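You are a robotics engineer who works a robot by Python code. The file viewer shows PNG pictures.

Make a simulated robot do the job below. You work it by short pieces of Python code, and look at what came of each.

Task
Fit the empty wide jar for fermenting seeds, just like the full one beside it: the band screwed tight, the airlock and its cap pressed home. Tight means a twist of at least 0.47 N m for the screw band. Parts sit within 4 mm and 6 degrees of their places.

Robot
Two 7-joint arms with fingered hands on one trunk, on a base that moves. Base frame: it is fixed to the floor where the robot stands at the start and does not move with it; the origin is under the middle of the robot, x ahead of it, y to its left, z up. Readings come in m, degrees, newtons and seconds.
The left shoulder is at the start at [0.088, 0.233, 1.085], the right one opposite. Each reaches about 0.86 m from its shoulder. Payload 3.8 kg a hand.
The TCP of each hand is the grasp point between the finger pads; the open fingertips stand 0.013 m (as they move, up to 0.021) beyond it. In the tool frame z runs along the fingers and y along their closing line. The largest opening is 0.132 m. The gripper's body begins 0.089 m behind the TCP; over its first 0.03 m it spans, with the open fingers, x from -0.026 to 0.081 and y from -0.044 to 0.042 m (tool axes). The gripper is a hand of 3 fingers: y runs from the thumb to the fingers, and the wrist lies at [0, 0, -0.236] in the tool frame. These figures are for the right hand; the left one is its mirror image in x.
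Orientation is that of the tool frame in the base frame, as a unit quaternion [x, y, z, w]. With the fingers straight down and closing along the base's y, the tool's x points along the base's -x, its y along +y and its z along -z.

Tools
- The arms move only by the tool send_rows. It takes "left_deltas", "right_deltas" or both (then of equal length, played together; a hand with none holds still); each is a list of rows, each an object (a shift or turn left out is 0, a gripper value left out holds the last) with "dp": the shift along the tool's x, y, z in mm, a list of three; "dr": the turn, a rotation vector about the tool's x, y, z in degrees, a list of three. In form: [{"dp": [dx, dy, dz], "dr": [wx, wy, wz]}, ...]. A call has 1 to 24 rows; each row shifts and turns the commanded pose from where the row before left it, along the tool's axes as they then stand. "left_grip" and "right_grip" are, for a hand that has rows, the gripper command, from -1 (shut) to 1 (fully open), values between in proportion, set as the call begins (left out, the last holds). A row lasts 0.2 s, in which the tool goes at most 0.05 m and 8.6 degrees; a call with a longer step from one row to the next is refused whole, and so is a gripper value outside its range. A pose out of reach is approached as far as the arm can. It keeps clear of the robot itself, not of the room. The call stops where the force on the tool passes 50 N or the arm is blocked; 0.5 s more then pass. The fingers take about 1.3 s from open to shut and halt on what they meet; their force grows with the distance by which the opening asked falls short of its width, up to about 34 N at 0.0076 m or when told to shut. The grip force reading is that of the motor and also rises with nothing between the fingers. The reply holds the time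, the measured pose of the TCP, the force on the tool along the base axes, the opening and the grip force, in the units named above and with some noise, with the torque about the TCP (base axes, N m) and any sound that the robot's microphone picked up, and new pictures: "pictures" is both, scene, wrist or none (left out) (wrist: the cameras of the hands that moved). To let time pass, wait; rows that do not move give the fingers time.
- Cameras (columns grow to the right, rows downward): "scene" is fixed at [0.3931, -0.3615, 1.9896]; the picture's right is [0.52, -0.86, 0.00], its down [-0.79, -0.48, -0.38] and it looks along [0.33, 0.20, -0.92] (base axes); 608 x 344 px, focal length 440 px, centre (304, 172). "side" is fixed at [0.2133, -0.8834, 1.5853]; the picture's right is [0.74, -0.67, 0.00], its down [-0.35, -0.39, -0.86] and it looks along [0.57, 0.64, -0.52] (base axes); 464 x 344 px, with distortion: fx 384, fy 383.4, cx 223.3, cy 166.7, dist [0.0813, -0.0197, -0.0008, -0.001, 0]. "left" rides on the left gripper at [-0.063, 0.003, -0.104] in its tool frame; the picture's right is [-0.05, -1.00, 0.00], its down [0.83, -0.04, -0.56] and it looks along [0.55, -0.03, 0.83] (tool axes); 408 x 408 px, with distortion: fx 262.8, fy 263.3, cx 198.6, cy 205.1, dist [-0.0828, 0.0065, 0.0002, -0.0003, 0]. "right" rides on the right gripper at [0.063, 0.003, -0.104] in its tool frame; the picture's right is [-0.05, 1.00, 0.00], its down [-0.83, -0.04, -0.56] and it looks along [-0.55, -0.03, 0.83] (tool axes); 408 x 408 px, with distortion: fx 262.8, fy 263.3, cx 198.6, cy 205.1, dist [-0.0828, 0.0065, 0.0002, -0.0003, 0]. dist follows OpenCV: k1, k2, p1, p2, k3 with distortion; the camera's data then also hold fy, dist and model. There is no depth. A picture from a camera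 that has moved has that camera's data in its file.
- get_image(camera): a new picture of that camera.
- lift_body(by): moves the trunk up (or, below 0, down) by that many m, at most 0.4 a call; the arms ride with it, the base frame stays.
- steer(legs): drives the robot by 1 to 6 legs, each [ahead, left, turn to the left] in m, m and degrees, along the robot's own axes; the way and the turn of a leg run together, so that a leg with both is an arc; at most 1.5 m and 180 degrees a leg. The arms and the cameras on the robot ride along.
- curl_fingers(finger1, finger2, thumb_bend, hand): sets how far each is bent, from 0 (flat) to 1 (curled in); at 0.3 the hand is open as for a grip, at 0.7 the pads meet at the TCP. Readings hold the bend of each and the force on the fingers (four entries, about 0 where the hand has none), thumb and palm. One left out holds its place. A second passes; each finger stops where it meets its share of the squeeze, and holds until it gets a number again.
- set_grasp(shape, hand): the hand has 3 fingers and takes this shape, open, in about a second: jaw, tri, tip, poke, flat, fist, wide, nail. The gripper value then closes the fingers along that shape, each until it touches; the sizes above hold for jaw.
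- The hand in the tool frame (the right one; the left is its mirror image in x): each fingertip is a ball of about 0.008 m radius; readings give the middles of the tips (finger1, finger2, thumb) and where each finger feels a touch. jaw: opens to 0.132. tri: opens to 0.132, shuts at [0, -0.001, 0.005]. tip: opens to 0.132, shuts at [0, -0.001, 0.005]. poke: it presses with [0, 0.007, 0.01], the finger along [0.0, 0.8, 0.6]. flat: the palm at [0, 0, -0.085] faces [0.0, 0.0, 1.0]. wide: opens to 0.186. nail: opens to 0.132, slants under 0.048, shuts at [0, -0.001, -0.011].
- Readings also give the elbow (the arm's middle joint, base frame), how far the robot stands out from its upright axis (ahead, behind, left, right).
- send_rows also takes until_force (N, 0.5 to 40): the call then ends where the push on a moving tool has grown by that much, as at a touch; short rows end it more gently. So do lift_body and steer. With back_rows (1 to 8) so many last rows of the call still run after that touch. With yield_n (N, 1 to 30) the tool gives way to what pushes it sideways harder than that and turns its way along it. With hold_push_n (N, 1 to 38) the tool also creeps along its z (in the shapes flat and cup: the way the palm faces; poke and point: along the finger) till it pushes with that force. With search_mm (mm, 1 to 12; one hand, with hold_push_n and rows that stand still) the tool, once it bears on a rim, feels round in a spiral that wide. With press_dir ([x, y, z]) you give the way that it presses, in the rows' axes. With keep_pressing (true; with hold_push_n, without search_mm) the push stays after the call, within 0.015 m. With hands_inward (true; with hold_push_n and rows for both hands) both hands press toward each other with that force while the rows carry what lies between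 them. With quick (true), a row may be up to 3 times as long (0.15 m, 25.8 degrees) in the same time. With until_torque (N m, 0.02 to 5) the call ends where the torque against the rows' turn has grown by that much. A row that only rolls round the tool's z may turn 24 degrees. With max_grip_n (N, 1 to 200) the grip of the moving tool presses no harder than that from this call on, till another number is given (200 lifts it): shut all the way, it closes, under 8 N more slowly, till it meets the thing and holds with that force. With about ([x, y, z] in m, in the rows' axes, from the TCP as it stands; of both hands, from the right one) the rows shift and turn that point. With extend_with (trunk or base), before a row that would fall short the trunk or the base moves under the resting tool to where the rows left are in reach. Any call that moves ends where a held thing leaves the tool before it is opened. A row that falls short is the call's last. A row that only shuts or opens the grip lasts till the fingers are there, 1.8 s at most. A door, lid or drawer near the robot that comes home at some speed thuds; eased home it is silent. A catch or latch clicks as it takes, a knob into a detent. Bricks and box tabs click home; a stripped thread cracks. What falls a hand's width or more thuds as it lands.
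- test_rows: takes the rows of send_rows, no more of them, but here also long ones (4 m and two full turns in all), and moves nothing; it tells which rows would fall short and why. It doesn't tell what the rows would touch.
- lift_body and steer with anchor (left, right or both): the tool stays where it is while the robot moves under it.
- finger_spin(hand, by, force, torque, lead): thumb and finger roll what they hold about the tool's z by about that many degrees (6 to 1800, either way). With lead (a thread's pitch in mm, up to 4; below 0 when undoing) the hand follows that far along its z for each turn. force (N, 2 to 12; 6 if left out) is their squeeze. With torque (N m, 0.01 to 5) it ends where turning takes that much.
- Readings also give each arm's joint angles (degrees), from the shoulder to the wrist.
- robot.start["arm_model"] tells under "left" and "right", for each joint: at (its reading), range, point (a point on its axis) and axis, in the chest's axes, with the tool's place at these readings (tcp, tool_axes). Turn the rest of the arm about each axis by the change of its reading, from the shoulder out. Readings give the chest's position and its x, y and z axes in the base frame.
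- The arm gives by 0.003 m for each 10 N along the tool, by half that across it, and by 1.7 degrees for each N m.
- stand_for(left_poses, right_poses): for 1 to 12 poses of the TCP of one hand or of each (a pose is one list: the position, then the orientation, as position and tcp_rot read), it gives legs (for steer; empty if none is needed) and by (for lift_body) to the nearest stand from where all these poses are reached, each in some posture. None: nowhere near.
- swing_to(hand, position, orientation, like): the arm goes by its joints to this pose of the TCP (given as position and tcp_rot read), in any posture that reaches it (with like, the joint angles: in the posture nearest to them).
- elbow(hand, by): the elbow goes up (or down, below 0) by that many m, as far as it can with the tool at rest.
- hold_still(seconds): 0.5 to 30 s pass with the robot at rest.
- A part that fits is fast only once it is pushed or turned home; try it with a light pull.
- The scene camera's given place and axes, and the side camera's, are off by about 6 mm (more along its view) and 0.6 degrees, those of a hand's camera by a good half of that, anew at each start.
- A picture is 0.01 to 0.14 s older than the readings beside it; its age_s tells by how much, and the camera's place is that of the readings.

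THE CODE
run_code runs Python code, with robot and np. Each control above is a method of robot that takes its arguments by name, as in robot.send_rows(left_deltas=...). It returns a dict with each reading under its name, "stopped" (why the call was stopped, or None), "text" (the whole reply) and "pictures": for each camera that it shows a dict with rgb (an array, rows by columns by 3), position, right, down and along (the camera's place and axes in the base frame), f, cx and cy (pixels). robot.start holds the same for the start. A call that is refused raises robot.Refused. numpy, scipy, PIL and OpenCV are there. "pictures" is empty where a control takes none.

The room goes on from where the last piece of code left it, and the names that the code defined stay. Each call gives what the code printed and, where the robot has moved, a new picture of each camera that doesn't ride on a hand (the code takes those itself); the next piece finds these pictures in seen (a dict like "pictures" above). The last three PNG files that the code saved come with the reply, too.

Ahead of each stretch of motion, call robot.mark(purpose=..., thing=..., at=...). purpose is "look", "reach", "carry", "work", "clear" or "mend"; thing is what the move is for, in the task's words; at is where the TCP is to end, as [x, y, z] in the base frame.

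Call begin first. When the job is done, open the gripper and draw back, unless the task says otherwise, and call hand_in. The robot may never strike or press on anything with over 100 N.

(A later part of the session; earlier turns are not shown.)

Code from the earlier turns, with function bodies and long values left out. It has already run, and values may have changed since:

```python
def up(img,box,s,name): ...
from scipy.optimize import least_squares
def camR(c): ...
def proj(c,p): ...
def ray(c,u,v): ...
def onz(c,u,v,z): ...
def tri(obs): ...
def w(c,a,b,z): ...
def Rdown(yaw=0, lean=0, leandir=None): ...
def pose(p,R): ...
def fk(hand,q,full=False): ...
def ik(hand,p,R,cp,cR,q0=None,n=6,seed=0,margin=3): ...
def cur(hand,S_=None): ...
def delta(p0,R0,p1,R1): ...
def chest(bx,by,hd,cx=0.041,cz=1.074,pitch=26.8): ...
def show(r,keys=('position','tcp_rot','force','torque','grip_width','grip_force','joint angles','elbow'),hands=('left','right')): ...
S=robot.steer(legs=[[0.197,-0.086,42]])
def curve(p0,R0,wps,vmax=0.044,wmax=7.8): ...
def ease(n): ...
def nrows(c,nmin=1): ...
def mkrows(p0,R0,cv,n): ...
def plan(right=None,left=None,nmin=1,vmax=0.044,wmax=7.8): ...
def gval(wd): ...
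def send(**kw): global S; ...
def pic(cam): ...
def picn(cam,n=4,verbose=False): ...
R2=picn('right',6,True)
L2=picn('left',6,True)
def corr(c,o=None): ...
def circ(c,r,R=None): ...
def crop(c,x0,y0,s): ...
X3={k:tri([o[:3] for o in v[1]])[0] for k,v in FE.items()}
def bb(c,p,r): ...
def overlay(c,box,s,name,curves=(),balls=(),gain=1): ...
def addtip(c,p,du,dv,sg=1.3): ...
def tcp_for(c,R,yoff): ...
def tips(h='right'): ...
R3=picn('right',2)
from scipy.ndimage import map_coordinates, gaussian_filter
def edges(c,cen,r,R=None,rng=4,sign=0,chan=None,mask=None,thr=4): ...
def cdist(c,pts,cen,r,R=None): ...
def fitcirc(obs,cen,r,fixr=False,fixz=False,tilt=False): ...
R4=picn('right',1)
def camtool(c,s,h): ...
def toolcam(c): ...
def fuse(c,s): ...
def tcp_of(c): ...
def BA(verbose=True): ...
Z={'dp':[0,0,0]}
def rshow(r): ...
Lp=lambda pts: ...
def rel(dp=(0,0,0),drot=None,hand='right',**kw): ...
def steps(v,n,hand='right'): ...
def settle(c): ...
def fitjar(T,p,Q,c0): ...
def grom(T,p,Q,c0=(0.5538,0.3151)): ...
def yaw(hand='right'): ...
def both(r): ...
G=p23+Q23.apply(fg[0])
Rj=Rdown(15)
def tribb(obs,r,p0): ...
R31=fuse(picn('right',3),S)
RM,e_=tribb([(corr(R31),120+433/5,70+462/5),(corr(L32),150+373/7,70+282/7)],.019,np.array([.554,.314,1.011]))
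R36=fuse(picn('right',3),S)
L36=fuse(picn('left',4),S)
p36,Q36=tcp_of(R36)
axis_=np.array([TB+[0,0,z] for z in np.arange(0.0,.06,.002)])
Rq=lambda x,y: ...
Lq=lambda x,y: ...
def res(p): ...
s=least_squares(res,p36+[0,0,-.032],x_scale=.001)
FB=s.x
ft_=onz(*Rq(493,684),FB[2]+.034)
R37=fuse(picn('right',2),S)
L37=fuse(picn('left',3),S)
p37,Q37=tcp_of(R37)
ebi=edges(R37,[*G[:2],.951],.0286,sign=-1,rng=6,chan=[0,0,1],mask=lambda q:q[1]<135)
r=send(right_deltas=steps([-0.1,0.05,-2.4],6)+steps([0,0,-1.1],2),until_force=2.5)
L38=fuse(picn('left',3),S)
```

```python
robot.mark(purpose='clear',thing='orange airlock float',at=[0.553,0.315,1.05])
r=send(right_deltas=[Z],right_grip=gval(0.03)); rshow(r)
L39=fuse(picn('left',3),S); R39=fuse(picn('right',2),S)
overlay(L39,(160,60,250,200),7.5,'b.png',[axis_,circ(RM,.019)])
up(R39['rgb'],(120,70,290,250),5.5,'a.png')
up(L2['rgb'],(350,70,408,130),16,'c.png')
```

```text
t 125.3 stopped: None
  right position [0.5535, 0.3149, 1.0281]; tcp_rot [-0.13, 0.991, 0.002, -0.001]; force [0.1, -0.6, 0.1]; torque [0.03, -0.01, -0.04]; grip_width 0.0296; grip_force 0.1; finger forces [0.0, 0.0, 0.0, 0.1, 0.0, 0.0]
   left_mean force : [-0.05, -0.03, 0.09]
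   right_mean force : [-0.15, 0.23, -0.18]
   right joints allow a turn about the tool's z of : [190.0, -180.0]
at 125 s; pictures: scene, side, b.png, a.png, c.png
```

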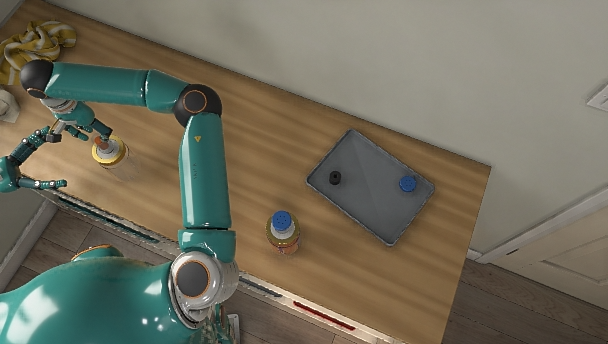

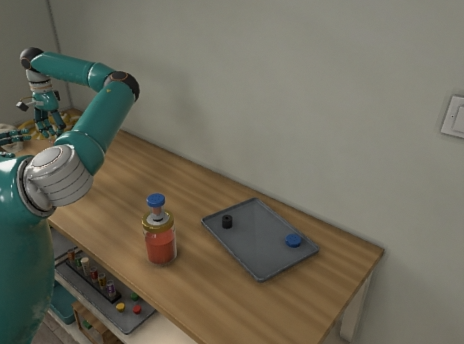

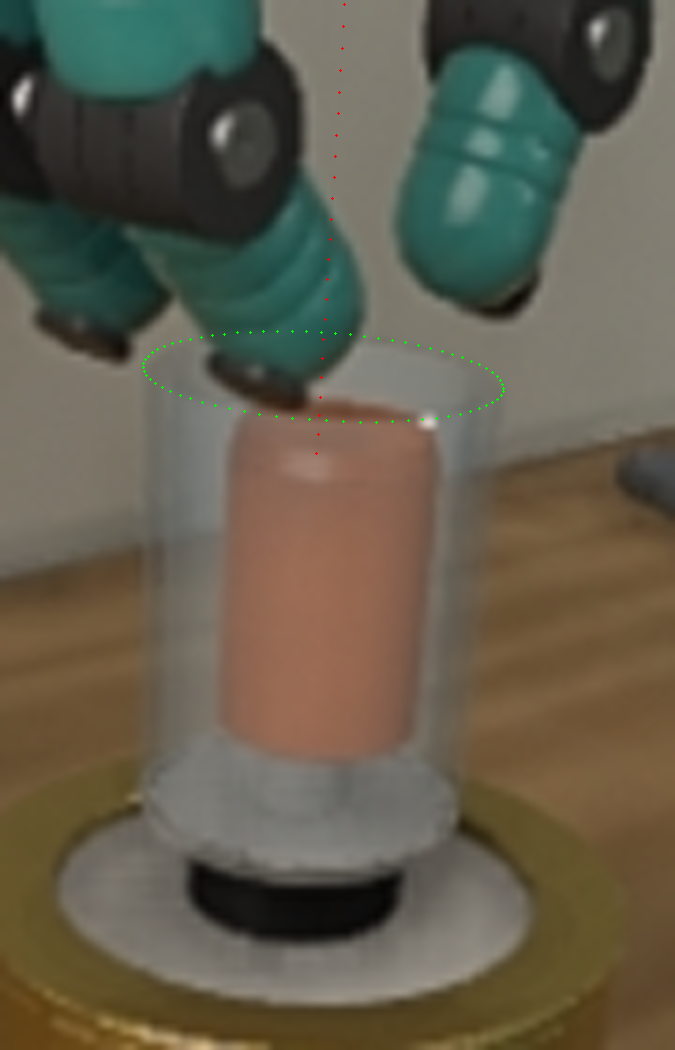

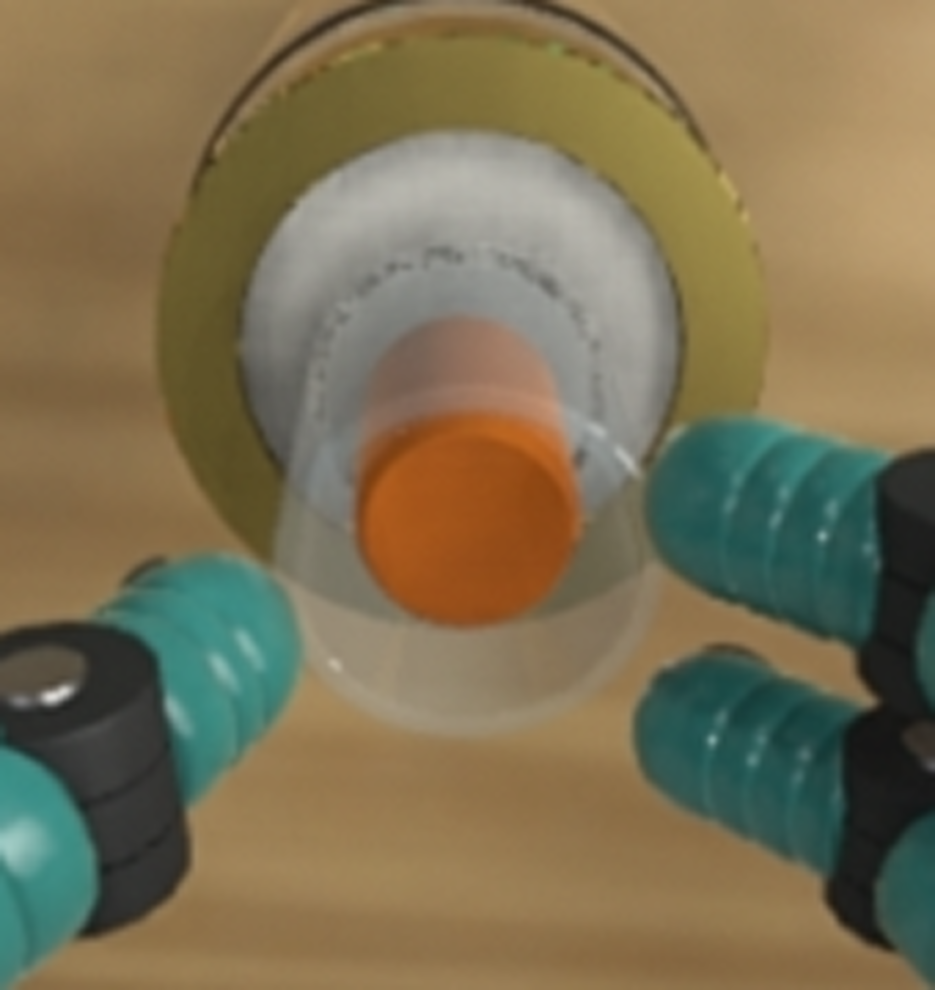

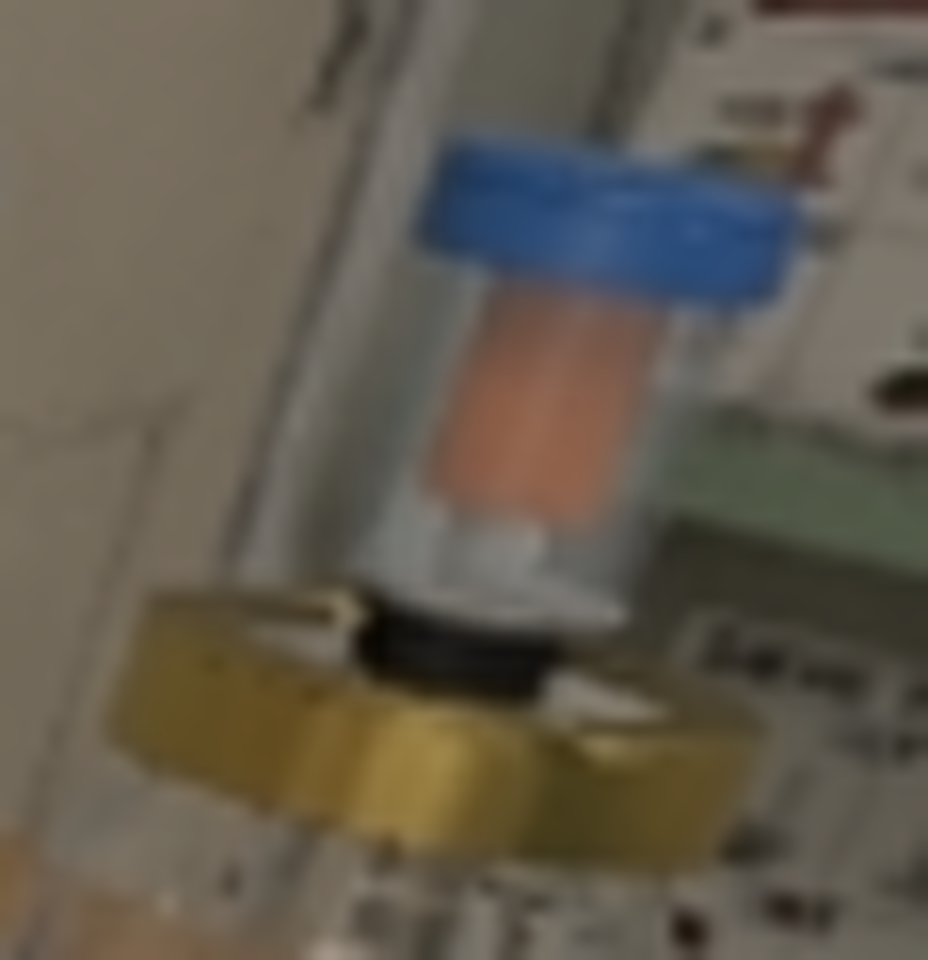

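```python
print('float top',tribb([(corr(R39),120+468/5.5,70+530/5.5),(corr(L39),160+337/7.5,60+428/7.5)],.0098,np.array([.553,.315,1.006])))
print('rim',tribb([(corr(R39),120+470/5.5,70+561/5.5),(corr(L39),160+324/7.5,60+377/7.5)],.019,RM))
settle(R39)
CP=X3['cap'].copy(); Rc=Rdown(-10)
pc=tcp_for([CP[0],CP[1],0.89],Rc,0.0005)
p0,_=cur('right')
robot.mark(purpose='clear',thing='airlock',at=[0.5535,0.315,1.05])
r=send(right_deltas=steps([0,0,5],1)+steps([0,0,9],2))
p0=p0+[0,0,.023]; S['right_position']=list(p0)
pl=plan(right=[(p0+[0.025,-0.035,0.018],Rdown(14)),([0.80,-0.03,1.05],Rdown(3)),(pc+[-0.008,0.03,0.05],Rdown(-9)),(pc,Rc)])
print(len(pl['right_deltas']),robot.test_rows(**pl)['text'])
robot.mark(purpose='reach',thing='blue airlock cap',at=list(map(float,pc)))
r=send(**pl,right_grip=gval(0.066)); show(r,hands=('right',)); print(pc)
R40=fuse(picn('right',3),S); L40=fuse(picn('left',4),S)
overlay(R40,(80,60,340,300),4,'a.png',[circ(CP,.022),circ([*CP[:2],.823],.0225)])
overlay(L40,(150,70,260,220),7,'b.png',[axis_,circ(RM,.019)])
```

```text
float top (array([0.5513, 0.3144, 1.007 ]), array([-0.11, -0.17, -0.27, -0.13]))
rim (array([0.5531, 0.3149, 1.0122]), array([-0.02, -0.03, -0.04, -0.02]))
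22 every row is in reach
right fingertips at the last pose, as now bent (base frame): [[0.918, -0.365, 0.887], [0.941, -0.369, 0.887], [0.922, -0.414, 0.888]]
t 131.0 stopped: None
  right position [0.9269, -0.3892, 0.893]; tcp_rot [0.084, 0.996, 0.0, 0.002]; force [-0.1, 0.5, 0.9]; torque [-0.03, 0.01, 0.01]; grip_width 0.0655; grip_force 0.1; joint angles [82.5, 113.1, -102.7, 61.0, 127.7, -68.5, -81.4]; elbow [0.6408, -0.3605, 1.2204]
   right joints allow a turn about the tool's z of : [250.0, -90.0]
[ 0.9214 -0.3912  0.89  ]
at 131 s; pictures: scene, side, a.png, b.png
```

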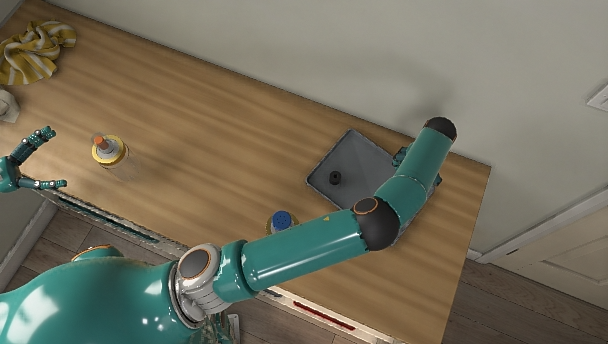

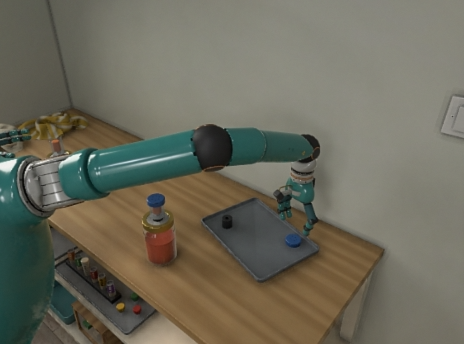

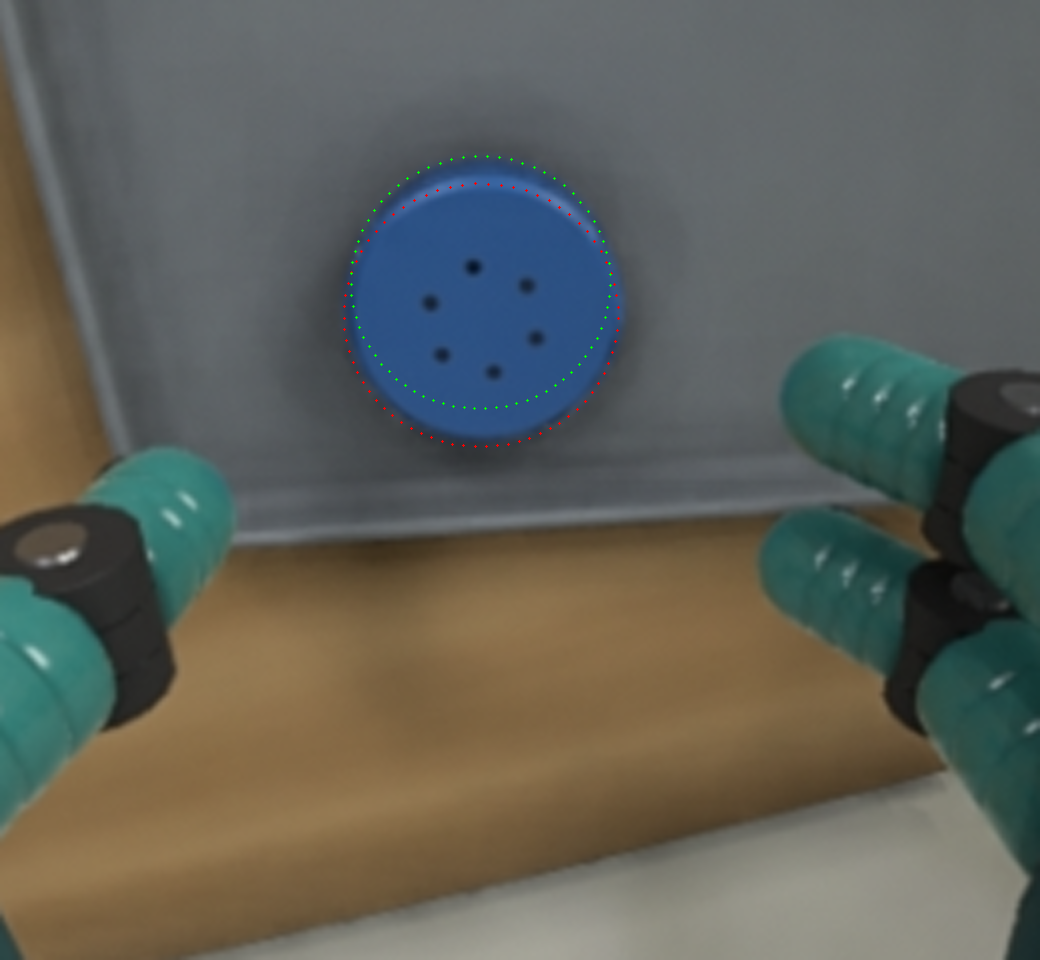

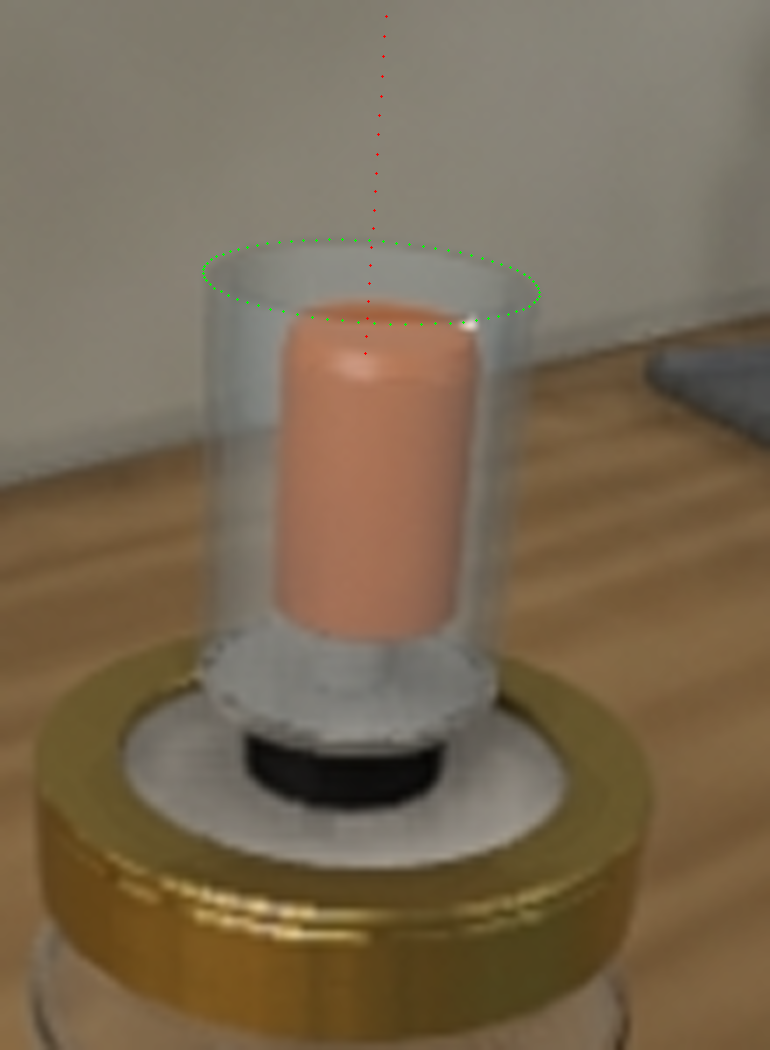

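```python
obs=[(corr(R40),80+483.8/4,60+320.2/4),(corr(R3),80+323.5/4,80+955/4),(corr(R4),80+204.5/4,80+708/4),(corr(R2),404.5/2.5,616.3/2.5)]
c3,e_=tri(obs); print(c3,e_)
CP=onz(*obs[0],c3[2]); print(CP)
settle(R40)
pg=tcp_for([CP[0],CP[1],0.845],Rc,0.0005)
robot.mark(purpose='reach',thing='blue airlock cap',at=[float(pg[0]),float(pg[1]),0.838])
r=send(**plan(right=[(pg+[0,0,0.022],Rc),(pg,Rc)],vmax=0.009),right_grip=gval(0.058)); rshow(r); print(pg)
R41=fuse(picn('right',2),S); T41=toolcam(R41); p41,Q41=tcp_of(R41); c0=Q41.inv().apply(CP-p41); print(p41,c0)
def holes(c,cen,R=None):
    im=c['rgb'].astype(float)[:,:,2]; q=proj(corr(c),cen)[0]
    d=gaussian_filter(im,4)-gaussian_filter(im,0.9)
    yy,xx=np.mgrid[:408,:408]; rad=0.0135*263/np.linalg.norm(np.array(cen)-corr(c)['position'])
    d[(xx-q[0])**2+(yy-q[1])**2>rad**2]=0; out=[]
    for k in range(6):
        j,i=np.unravel_index(d.argmax(),d.shape); w=np.clip(d[j-2:j+3,i-2:i+3],0,None)**2
        out.append([(w*xx[j-2:j+3,i-2:i+3]).sum()/w.sum()+.5,(w*yy[j-2:j+3,i-2:i+3]).sum()/w.sum()+.5]); d[j-5:j+6,i-5:i+6]=0
    return np.array(out)
h40=holes(R40,CP); fh=fitcirc([(R40,h40)],CP,.0086,fixz=True); print(fh); rh=fh[1]
h41=holes(T41,c0); f1=fitcirc([(T41,h41)],c0,rh,fixz=True); print(f1,fitcirc([(T41,h41)],c0,rh,fixr=True))
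overlay(T41,(90,100,320,290),4.5,'a.png',[circ(f1[0],f1[1]),circ(f1[0],.021),circ(f1[0]+[0,0,.015],.0225)],[(p,.008) for p in S['right_fingertips']])
```

```text
[ 0.9212 -0.3906  0.8387] [0.4, 0.4, 0.4, 0.5]
[ 0.9212 -0.3902  0.8387]
t 132.9 stopped: None
  right position [0.9221, -0.3918, 0.8433]; tcp_rot [0.089, 0.996, -0.003, 0.0]; force [0.0, -0.2, 0.5]; torque [-0.03, 0.02, 0.02]; grip_width 0.0575; grip_force 0.0; finger forces [0.0, 0.0, 0.0, 0.0, 0.0, 0.1]
   right joints allow a turn about the tool's z of : [250.0, -80.0]
[ 0.9211 -0.3907  0.845 ]
[ 0.9212 -0.3916  0.8434] [0.0002 0.0013 0.0047]
(array([ 0.9214, -0.3903,  0.8387]), np.float64(0.008994388326271762), array([0., 0.]), 0.001023274859598694)
(array([-0.0006,  0.0007,  0.0047]), np.float64(0.00899744935782161), array([0., 0.]), 0.012264005258717707) (array([-0.0006,  0.0007,  0.0046]), np.float64(0.008994388326271762), array([0., 0.]), 0.012263873264395266)
at 133 s; pictures: scene, side, a.png
```

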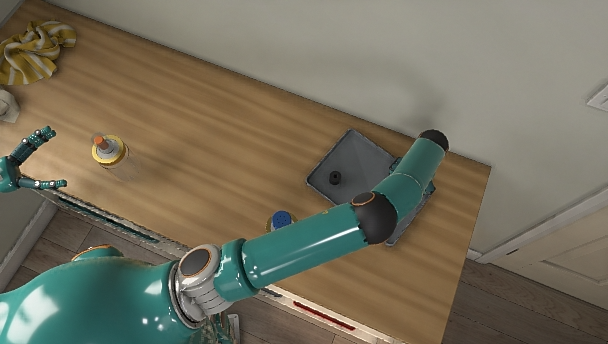

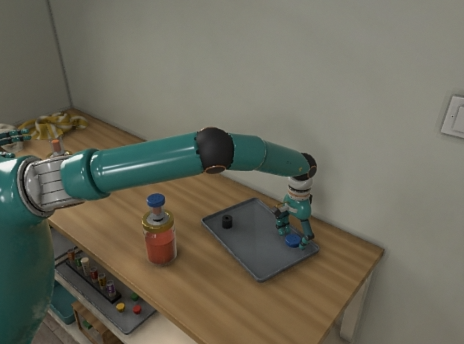

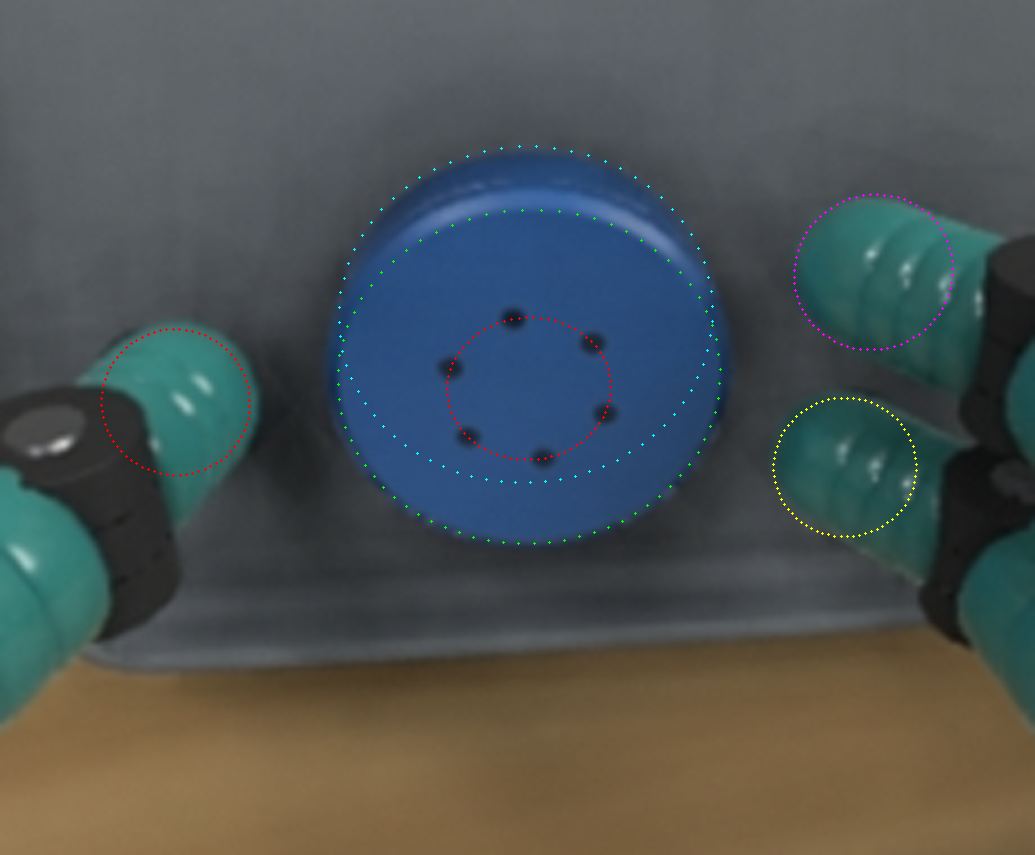

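```python
r=send(right_deltas=[{'dp':[-0.2,0,1.0]}]*3+[{'dp':[0,0,0.7]}]*6,until_force=1.8); rshow(r)
r=send(right_deltas=[Z],right_grip=-1,max_grip_n=18); rshow(r); print(r['right_fingertips'])
R42=fuse(picn('right',1),S); T42=toolcam(R42); c0=np.array([0,.0007,0.]); h=holes(T42,c0); print(fitcirc([(T42,h)],c0,rh,fixr=True,tilt=True),fitcirc([(T42,h)],c0,rh,fixr=True))
up(R42['rgb'],(90,100,320,290),4.5,'a.png')
if 0.03<r['right_grip_width']<0.05:
    robot.mark(purpose='carry',thing='blue airlock cap',at=[0.921,-0.391,0.878])
    r=send(right_deltas=[{'dp':[0,0,-d]} for d in (3,7,11,12,8)]); rshow(r); print(r['right_fingertips'])
    R43=fuse(picn('right',2),S); T43=toolcam(R43); h=holes(T43,c0); print(fitcirc([(T43,h)],c0,rh,fixr=True,tilt=True),fitcirc([(T43,h)],c0,rh,fixr=True))
    up(R43['rgb'],(90,100,320,290),4.5,'b.png')
```

```text
t 134.9 stopped: stopped in row 7 (right hand): the force on the tool changed by as much as was asked; the commanded pose now lies on the row's line, as far along as the tool got
  right position [0.9206, -0.3919, 0.8384]; tcp_rot [0.088, 0.996, -0.003, -0.001]; force [-0.5, 0.1, 0.7]; torque [0.0, -0.03, -0.02]; grip_width 0.0575; grip_force 0.1; finger forces [0.1, 0.0, 0.0, 0.0, 0.1, 0.1]
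   right joints allow a turn about the tool's z of : [250.0, -80.0]
   stopped in row 7 (right hand) : the force on the tool changed by as much as was asked; the commanded pose now lies on the row's line, as far along as the tool got
t 136.2 stopped: None
  right position [0.9206, -0.392, 0.8384]; tcp_rot [0.088, 0.996, -0.003, -0.001]; force [0.1, -0.8, 0.1]; torque [-0.02, -0.02, 0.0]; grip_width 0.0377; grip_force 18.8; finger forces [5.9, 5.9, 0.0, 0.0, 11.4, 0.0]
   left_mean force : [0.04, 0.19, 0.07]
   right_mean force : [-0.22, 0.64, 0.65]
   right_touch : [[0.0089, 0.0208, 0.0044], [-0.0082, 0.0217, 0.0052], [-0.0003, -0.0214, 0.0036]]
   right joints allow a turn about the tool's z of : [250.0, -80.0]
[[0.0124, 0.026, 0.0049], [-0.0126, 0.0289, 0.0046], [-0.0004, -0.027, 0.0045]]
(array([-0.0002,  0.0013, -0.0002]), np.float64(0.008994388326271762), array([0.1817, 0.2958]), 0.02037945589674261) (array([-0.0003,  0.0013, -0.    ]), np.float64(0.008994388326271762), array([0., 0.]), 0.005339819150553053)
t 137.6 stopped: None
  right position [0.9207, -0.392, 0.8808]; tcp_rot [0.088, 0.996, 0.0, -0.003]; force [0.0, -0.1, -0.6]; torque [-0.01, -0.02, -0.02]; grip_width 0.0379; grip_force 17.9; finger forces [8.2, 8.6, 0.0, 0.0, 16.2, 0.0]
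   right_touch : [[0.0095, 0.0212, 0.0045], [-0.0087, 0.0224, 0.005], [0.0001, -0.0211, 0.0043]]
   right joints allow a turn about the tool's z of : [250.0, -90.0]
[[0.0112, 0.0265, 0.0049], [-0.012, 0.0259, 0.0057], [-0.0004, -0.027, 0.0045]]
(array([-0.0001,  0.001 , -0.0006]), np.float64(0.008994388326271762), array([0.1592, 1.0573]), 0.022996952126529347) (array([-0.0004,  0.001 ,  0.0001]), np.float64(0.008994388326271762), array([0., 0.]), 0.0014323186275170523)
at 138 s; pictures: scene, side, a.png, b.png
```

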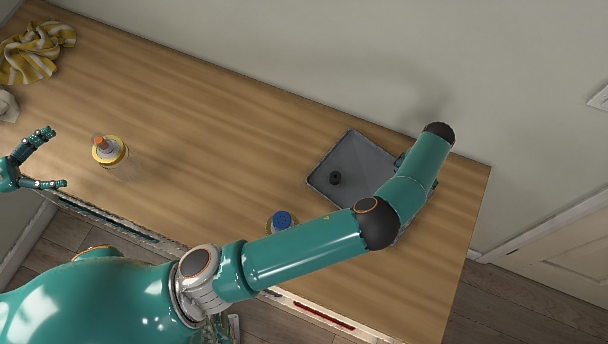

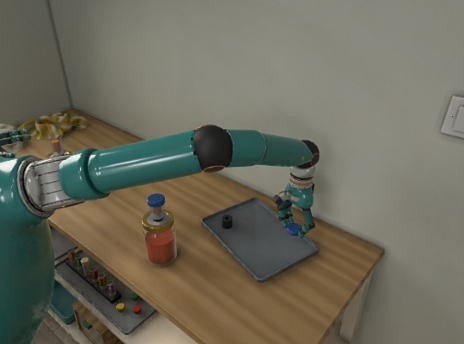

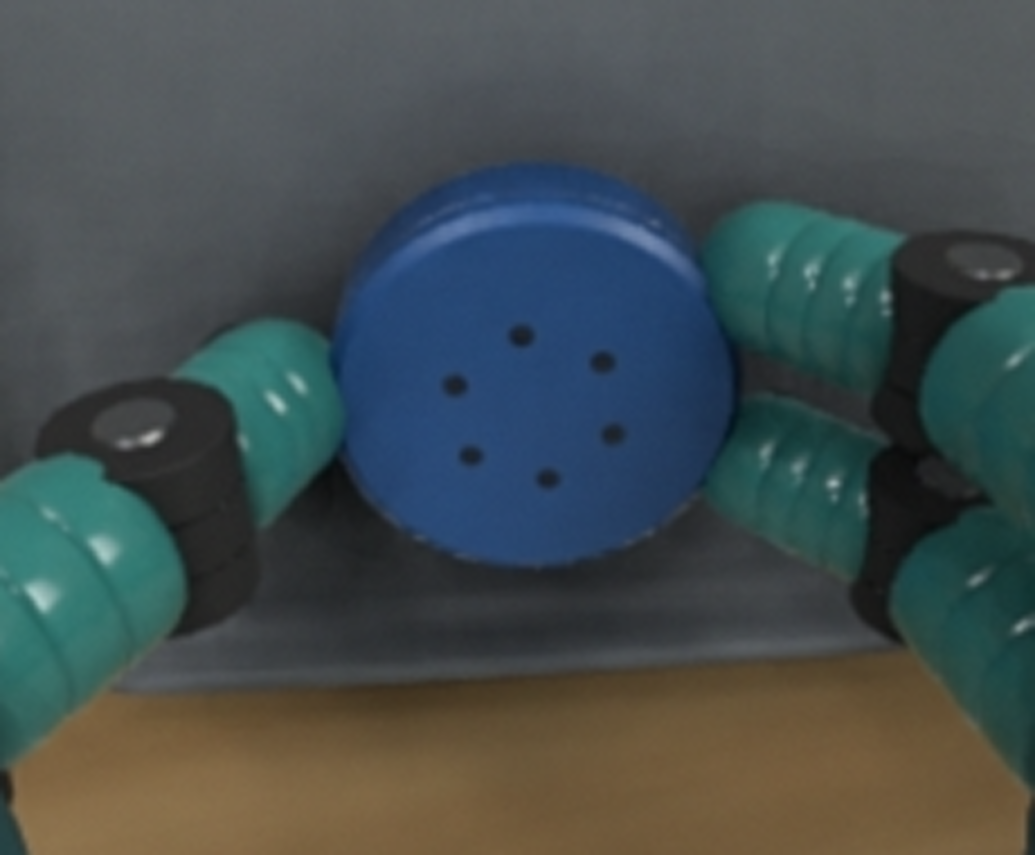

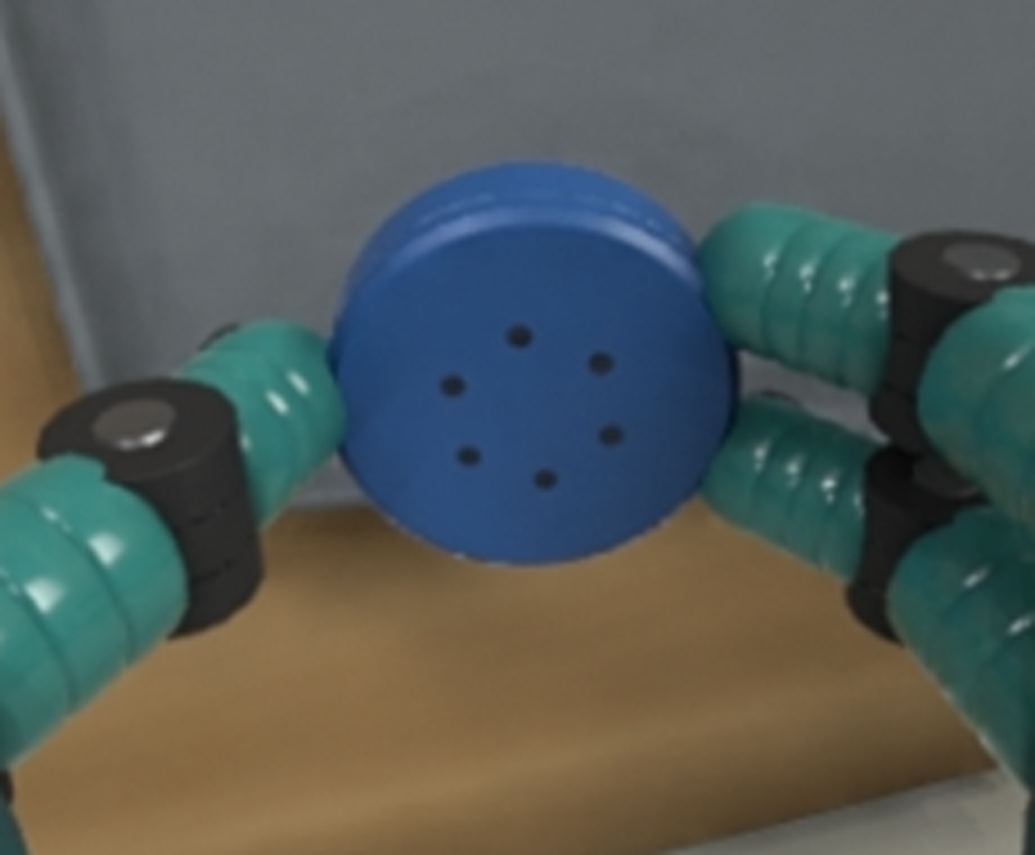

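```python
settle(R43)
pt=np.array([RM[0]+0.002,RM[1]+0.001,1.042])-Rj.apply([-0.0003,0.001,0])
pl=plan(right=[([0.91,-0.35,0.95],Rdown(-8)),([0.81,-0.07,1.05],Rdown(2)),([0.60,0.27,1.068],Rdown(13)),(pt,Rj)])
print(len(pl['right_deltas']),robot.test_rows(**pl)['text'])
robot.mark(purpose='carry',thing='blue cap to the airlock',at=list(map(float,pt)))
r=send(**pl); show(r,hands=('right',)); print(pt)
R44=fuse(picn('right',3),S); L44=fuse(picn('left',4),S); p44,Q44=tcp_of(R44); print(p44)
T44=toolcam(R44); h=holes(T44,c0); ftl=fitcirc([(T44,h)],c0,rh,fixr=True,tilt=True); fl_=fitcirc([(T44,h)],c0,rh,fixr=True); print(ftl,fl_)
cc_=p44+Q44.apply(fl_[0]); print('cap',cc_)
ebi=edges(R44,[*G[:2],.951],.0286,sign=-1,rng=6,chan=[0,0,1],mask=lambda q:q[1]<130); print('band inner',fitcirc([(R44,ebi)],np.array([*G[:2],.951]),.0286,fixz=True))
overlay(R44,(120,60,290,240),5.5,'a.png',[circ(RM,.019),circ(cc_,.021),circ(cc_-[0,0,.014],.0222)])
overlay(L44,(150,30,260,150),8,'b.png',[axis_,circ(RM,.019),circ(cc_,.021),circ(cc_-[0,0,.014],.0222)])
```

```text
22 every row is in reach
right fingertips at the last pose, as now bent (base frame): [[0.535, 0.336, 1.035], [0.558, 0.343, 1.035], [0.56, 0.288, 1.036]]
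t 142.4 stopped: None
  right position [0.5519, 0.3148, 1.0398]; tcp_rot [-0.13, 0.991, 0.0, 0.0]; force [-0.2, 0.7, -0.6]; torque [0.01, -0.04, 0.0]; grip_width 0.0374; grip_force 17.5; joint angles [117.4, 35.9, -67.5, 86.1, 101.4, -99.8, 14.3]; elbow [0.6703, 0.046, 1.2219]
   right_touch : [[0.0087, 0.0213, 0.0045], [-0.0098, 0.022, 0.0047], [-0.0004, -0.021, 0.0045]]
   right joints allow a turn about the tool's z of : [160.0, -180.0]
[0.5549 0.3151 1.042 ]
[0.5522 0.3152 1.0397]
(array([-0.0002,  0.0011, -0.0005]), np.float64(0.008994388326271762), array([-0.044 ,  0.9856]), 0.02003234354147515) (array([-0.0005,  0.0011,  0.0001]), np.float64(0.008994388326271762), array([0., 0.]), 0.009005117061908065)
cap [0.5524 0.3164 1.0396]
band inner (array([0.5533, 0.3146, 0.951 ]), np.float64(0.028769802842347043), array([0., 0.]), 0.04460267982346747)
at 142 s; pictures: scene, side, a.png, b.png
```

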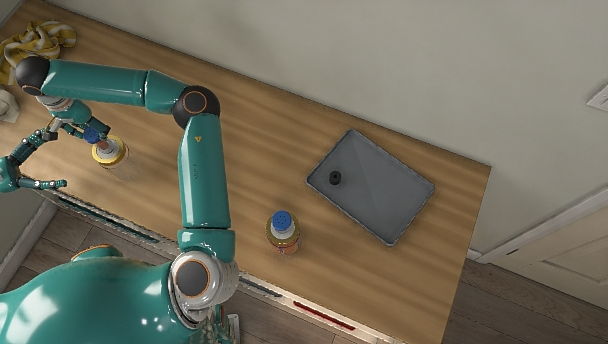

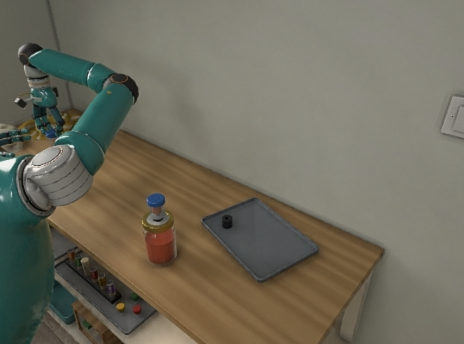

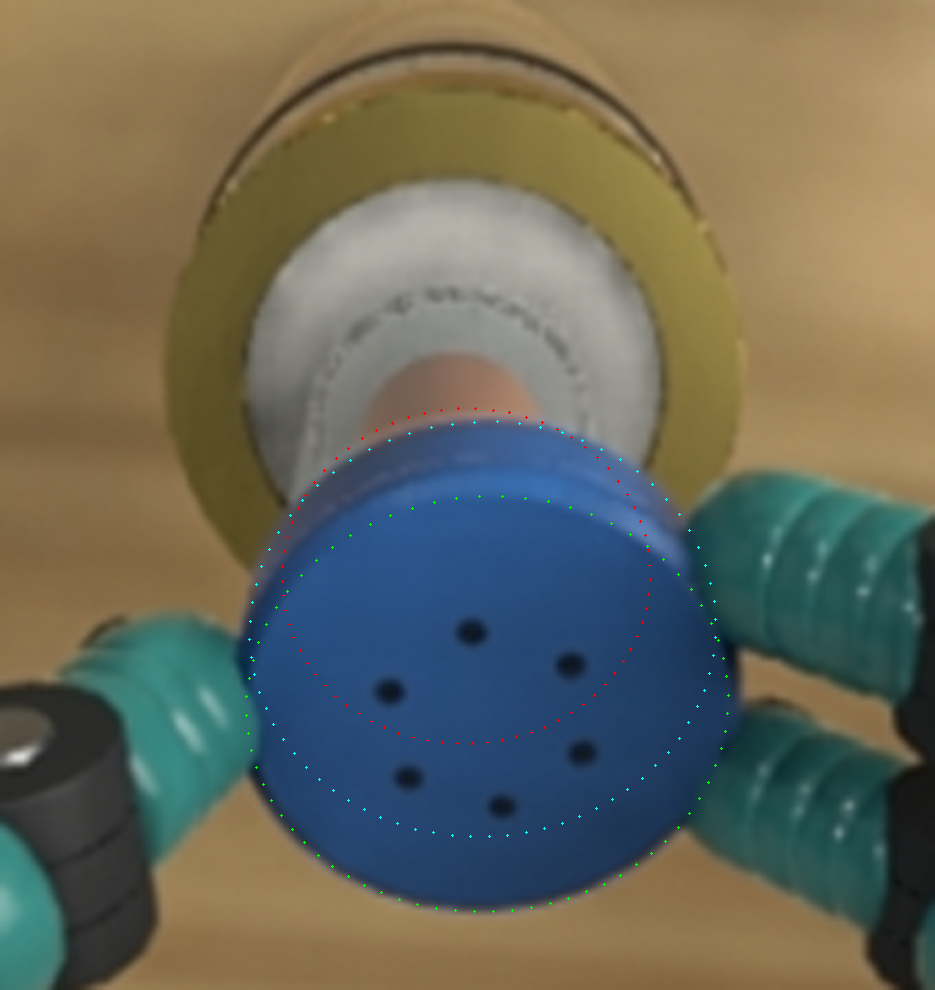

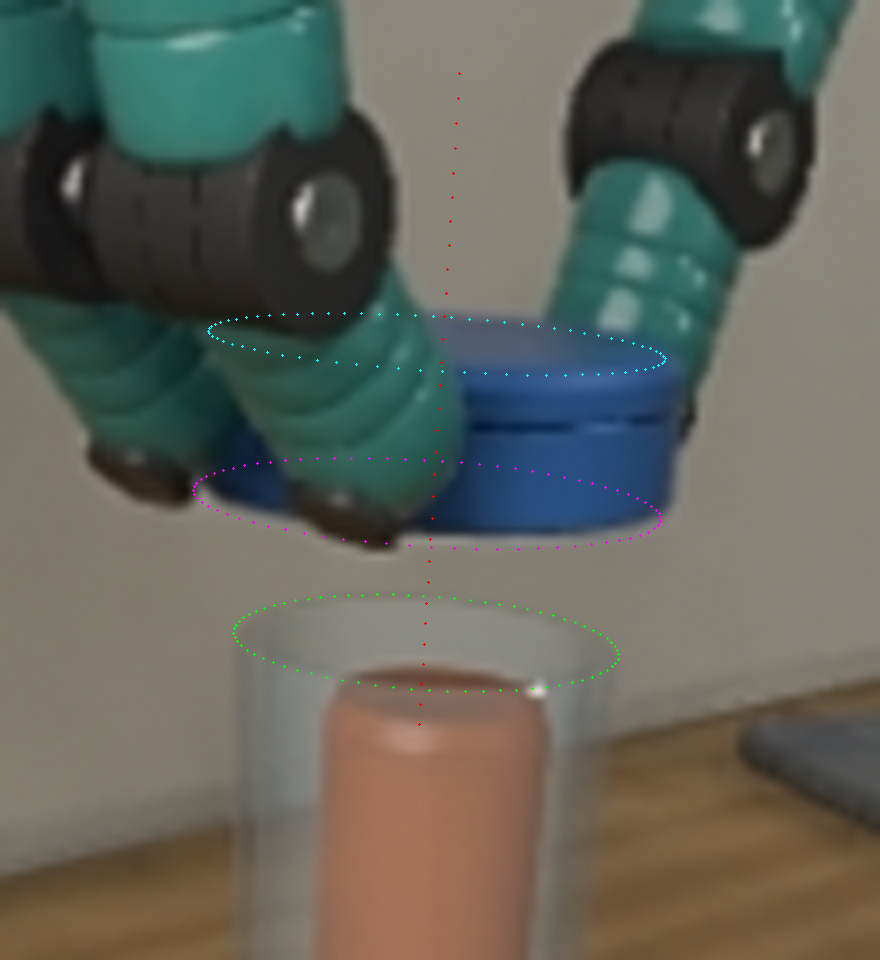

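```python
settle(R44)
robot.mark(purpose='carry',thing='blue cap onto the airlock',at=[0.554,0.3137,1.017])
r=send(**rel([0.0018,-0.0015,-0.011],None,vmax=0.004)); rshow(r)
R45=fuse(picn('right',3),S); L45=fuse(picn('left',4),S); p45,Q45=tcp_of(R45); print(p45)
cc_=p45+Q45.apply(fl_[0]); print('cap',cc_)
ebi=edges(R45,[*G[:2],.951],.0286,sign=-1,rng=6,chan=[0,0,1],mask=lambda q:q[1]<130); print('band inner',fitcirc([(R45,ebi)],np.array([*G[:2],.951]),.0286,fixz=True))
overlay(L45,(160,55,250,135),12,'b.png',[axis_,circ(RM,.019),circ(RM+[0,0,cc_[2]-.013-RM[2]],.02255)])
```

```text
t 143.5 stopped: None
  right position [0.5545, 0.3145, 1.0283]; tcp_rot [-0.13, 0.991, 0.001, 0.0]; force [0.3, -0.1, -0.5]; torque [-0.02, 0.0, 0.04]; grip_width 0.0374; grip_force 17.9; finger forces [8.1, 8.5, 0.0, 0.1, 15.7, 0.1]
   right_touch : [[0.0105, 0.0213, 0.0054], [-0.0101, 0.0215, 0.0055], [0.0003, -0.0212, 0.0033]]
   right joints allow a turn about the tool's z of : [160.0, -180.0]
[0.5545 0.3147 1.0285]
cap [0.5547 0.3159 1.0284]
band inner (array([0.553, 0.316, 0.951]), np.float64(0.028889678441048013), array([0., 0.]), 0.07900721951059683)
at 144 s; pictures: scene, side, b.png
```

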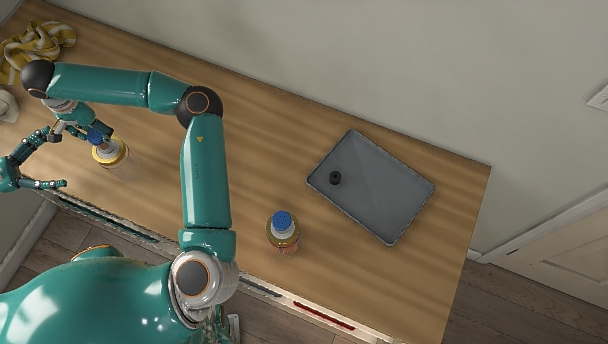

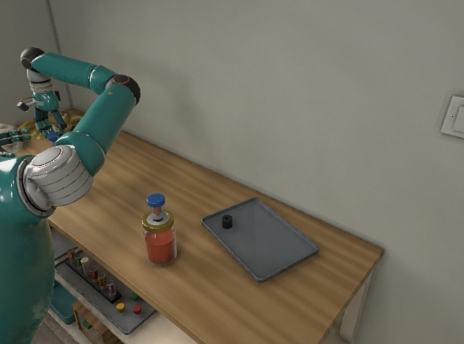

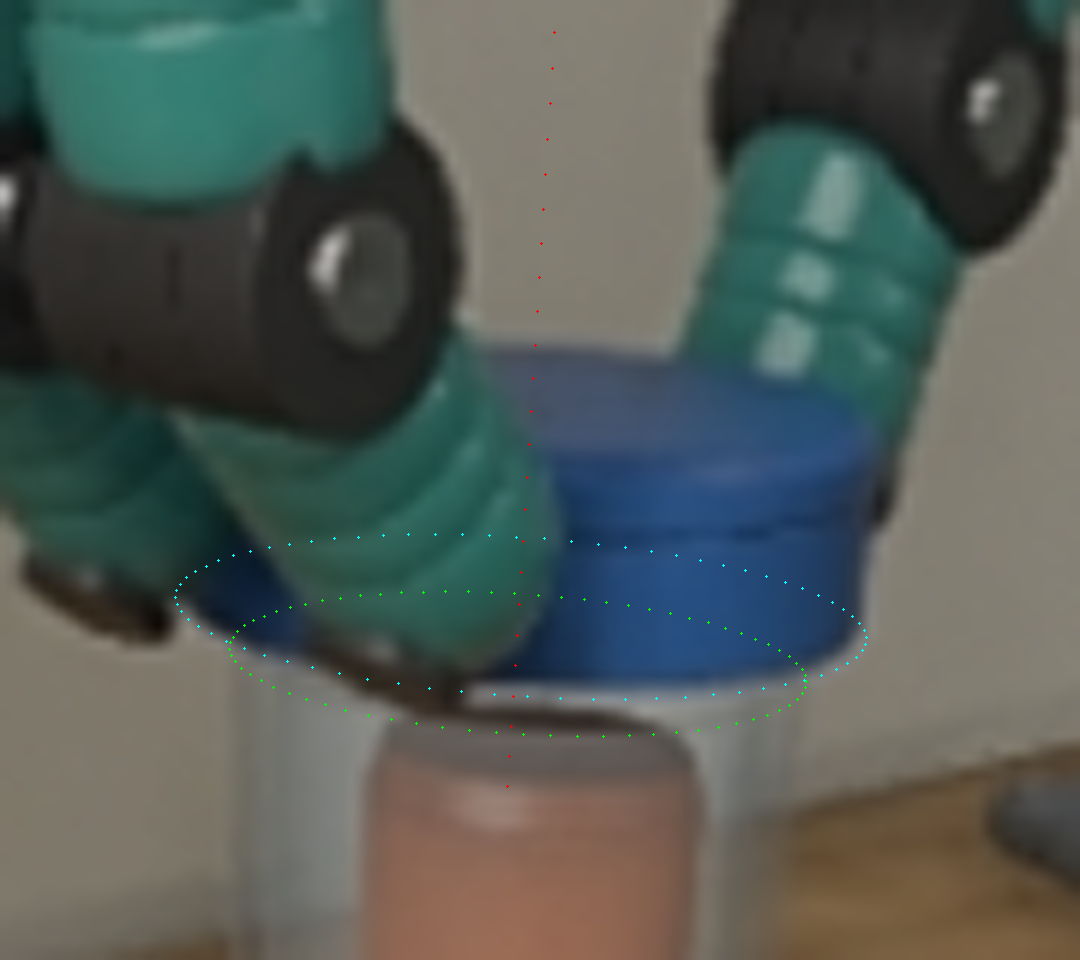

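```python
robot.mark(purpose='work',thing='blue cap (press it home)',at=[0.5535,0.3145,1.016])
r=send(right_deltas=steps([-0.45,0.15,-0.9],2)+steps([0,0,-1.2],14),until_force=5); rshow(r)
L46=fuse(picn('left',3),S); R46=fuse(picn('right',2),S); p46,Q46=tcp_of(R46)
T46=toolcam(R46); h=holes(T46,c0); print(p46,fitcirc([(T46,h)],c0,rh,fixr=True,tilt=True))
overlay(L46,(160,60,250,150),11,'b.png',[axis_,circ(RM,.019),circ(RM+[0,0,.004],.021)])
```

```text
t 146.8 stopped: stopped in row 14 (right hand): the force on the tool changed by as much as was asked; the commanded pose now lies on the row's line, as far along as the tool got
  right position [0.5544, 0.3133, 1.0173]; tcp_rot [-0.13, 0.992, 0.002, 0.0]; force [1.1, 0.8, 1.7]; torque [0.03, -0.04, -0.01]; grip_width 0.0377; grip_force 18.2; finger forces [8.6, 9.1, 0.1, 0.0, 16.7, 0.1]
   right_touch : [[0.0098, 0.022, 0.0055], [-0.01, 0.0217, 0.0045], [0.001, -0.0209, 0.0042]]
   right joints allow a turn about the tool's z of : [160.0, -180.0]
   stopped in row 14 (right hand) : the force on the tool changed by as much as was asked; the commanded pose now lies on the row's line, as far along as the tool got
[0.5539 0.3139 1.0171] (array([-0.0004,  0.0012, -0.0005]), np.float64(0.008994388326271762), array([-0.3761,  0.2787]), 0.010702436697543385)
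at 147 s; pictures: scene, side, b.png
```

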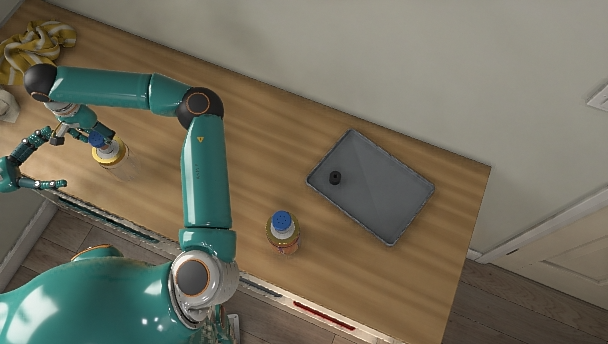

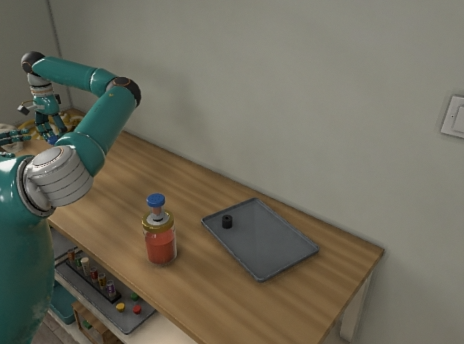

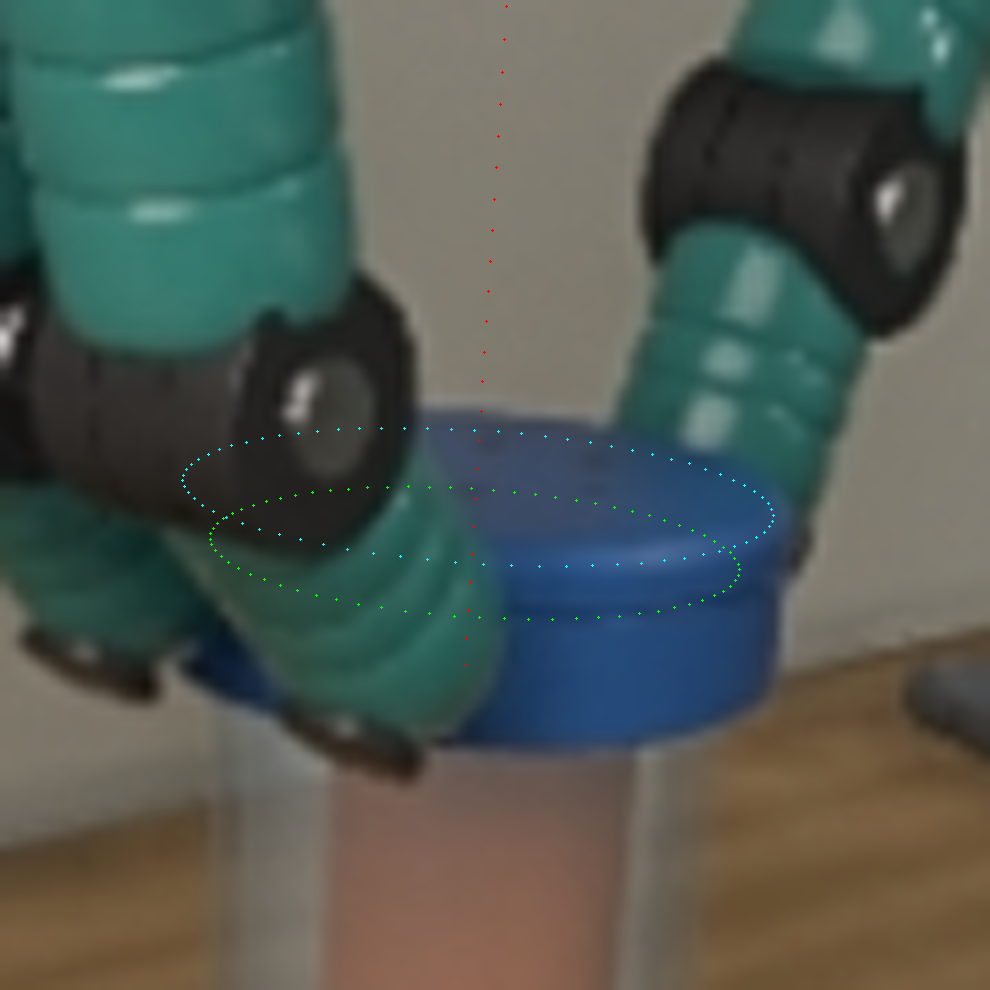

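```python
r=send(right_deltas=[Z]*7,hold_push_n=15,max_grip_n=26); rshow(r)
L47=fuse(picn('left',3),S); R47=fuse(picn('right',2),S); p47,Q47=tcp_of(R47)
T47=toolcam(R47); h=holes(T47,c0); print(p47,fitcirc([(T47,h)],c0,rh,fixr=True,tilt=True))
overlay(L47,(160,60,250,150),11,'b.png',[axis_,circ(RM,.019),circ(RM+[0,0,.004],.021)])
```

```text
t 148.3 stopped: None
  right position [0.554, 0.3144, 1.013]; tcp_rot [-0.13, 0.991, 0.007, 0.002]; force [0.9, 0.9, 13.9]; torque [0.15, 0.01, -0.06]; grip_width 0.0377; grip_force 25.9; finger forces [11.5, 15.2, 0.0, 0.0, 25.0, 0.1]
   left_mean force : [0.23, 0.02, 0.13]
   right_mean force : [1.0, 0.05, 10.53]
   right_touch : [[0.0109, 0.0198, 0.0028], [-0.0101, 0.022, 0.0043], [0.0003, -0.0209, 0.0024]]
   right joints allow a turn about the tool's z of : [160.0, -180.0]
   heard : snap
[0.5536 0.3147 1.0131] (array([-0.0004,  0.0008, -0.0033]), np.float64(0.008994388326271762), array([0.7292, 0.0514]), 0.0008310552985936776)
at 148 s; pictures: scene, side, b.png
```

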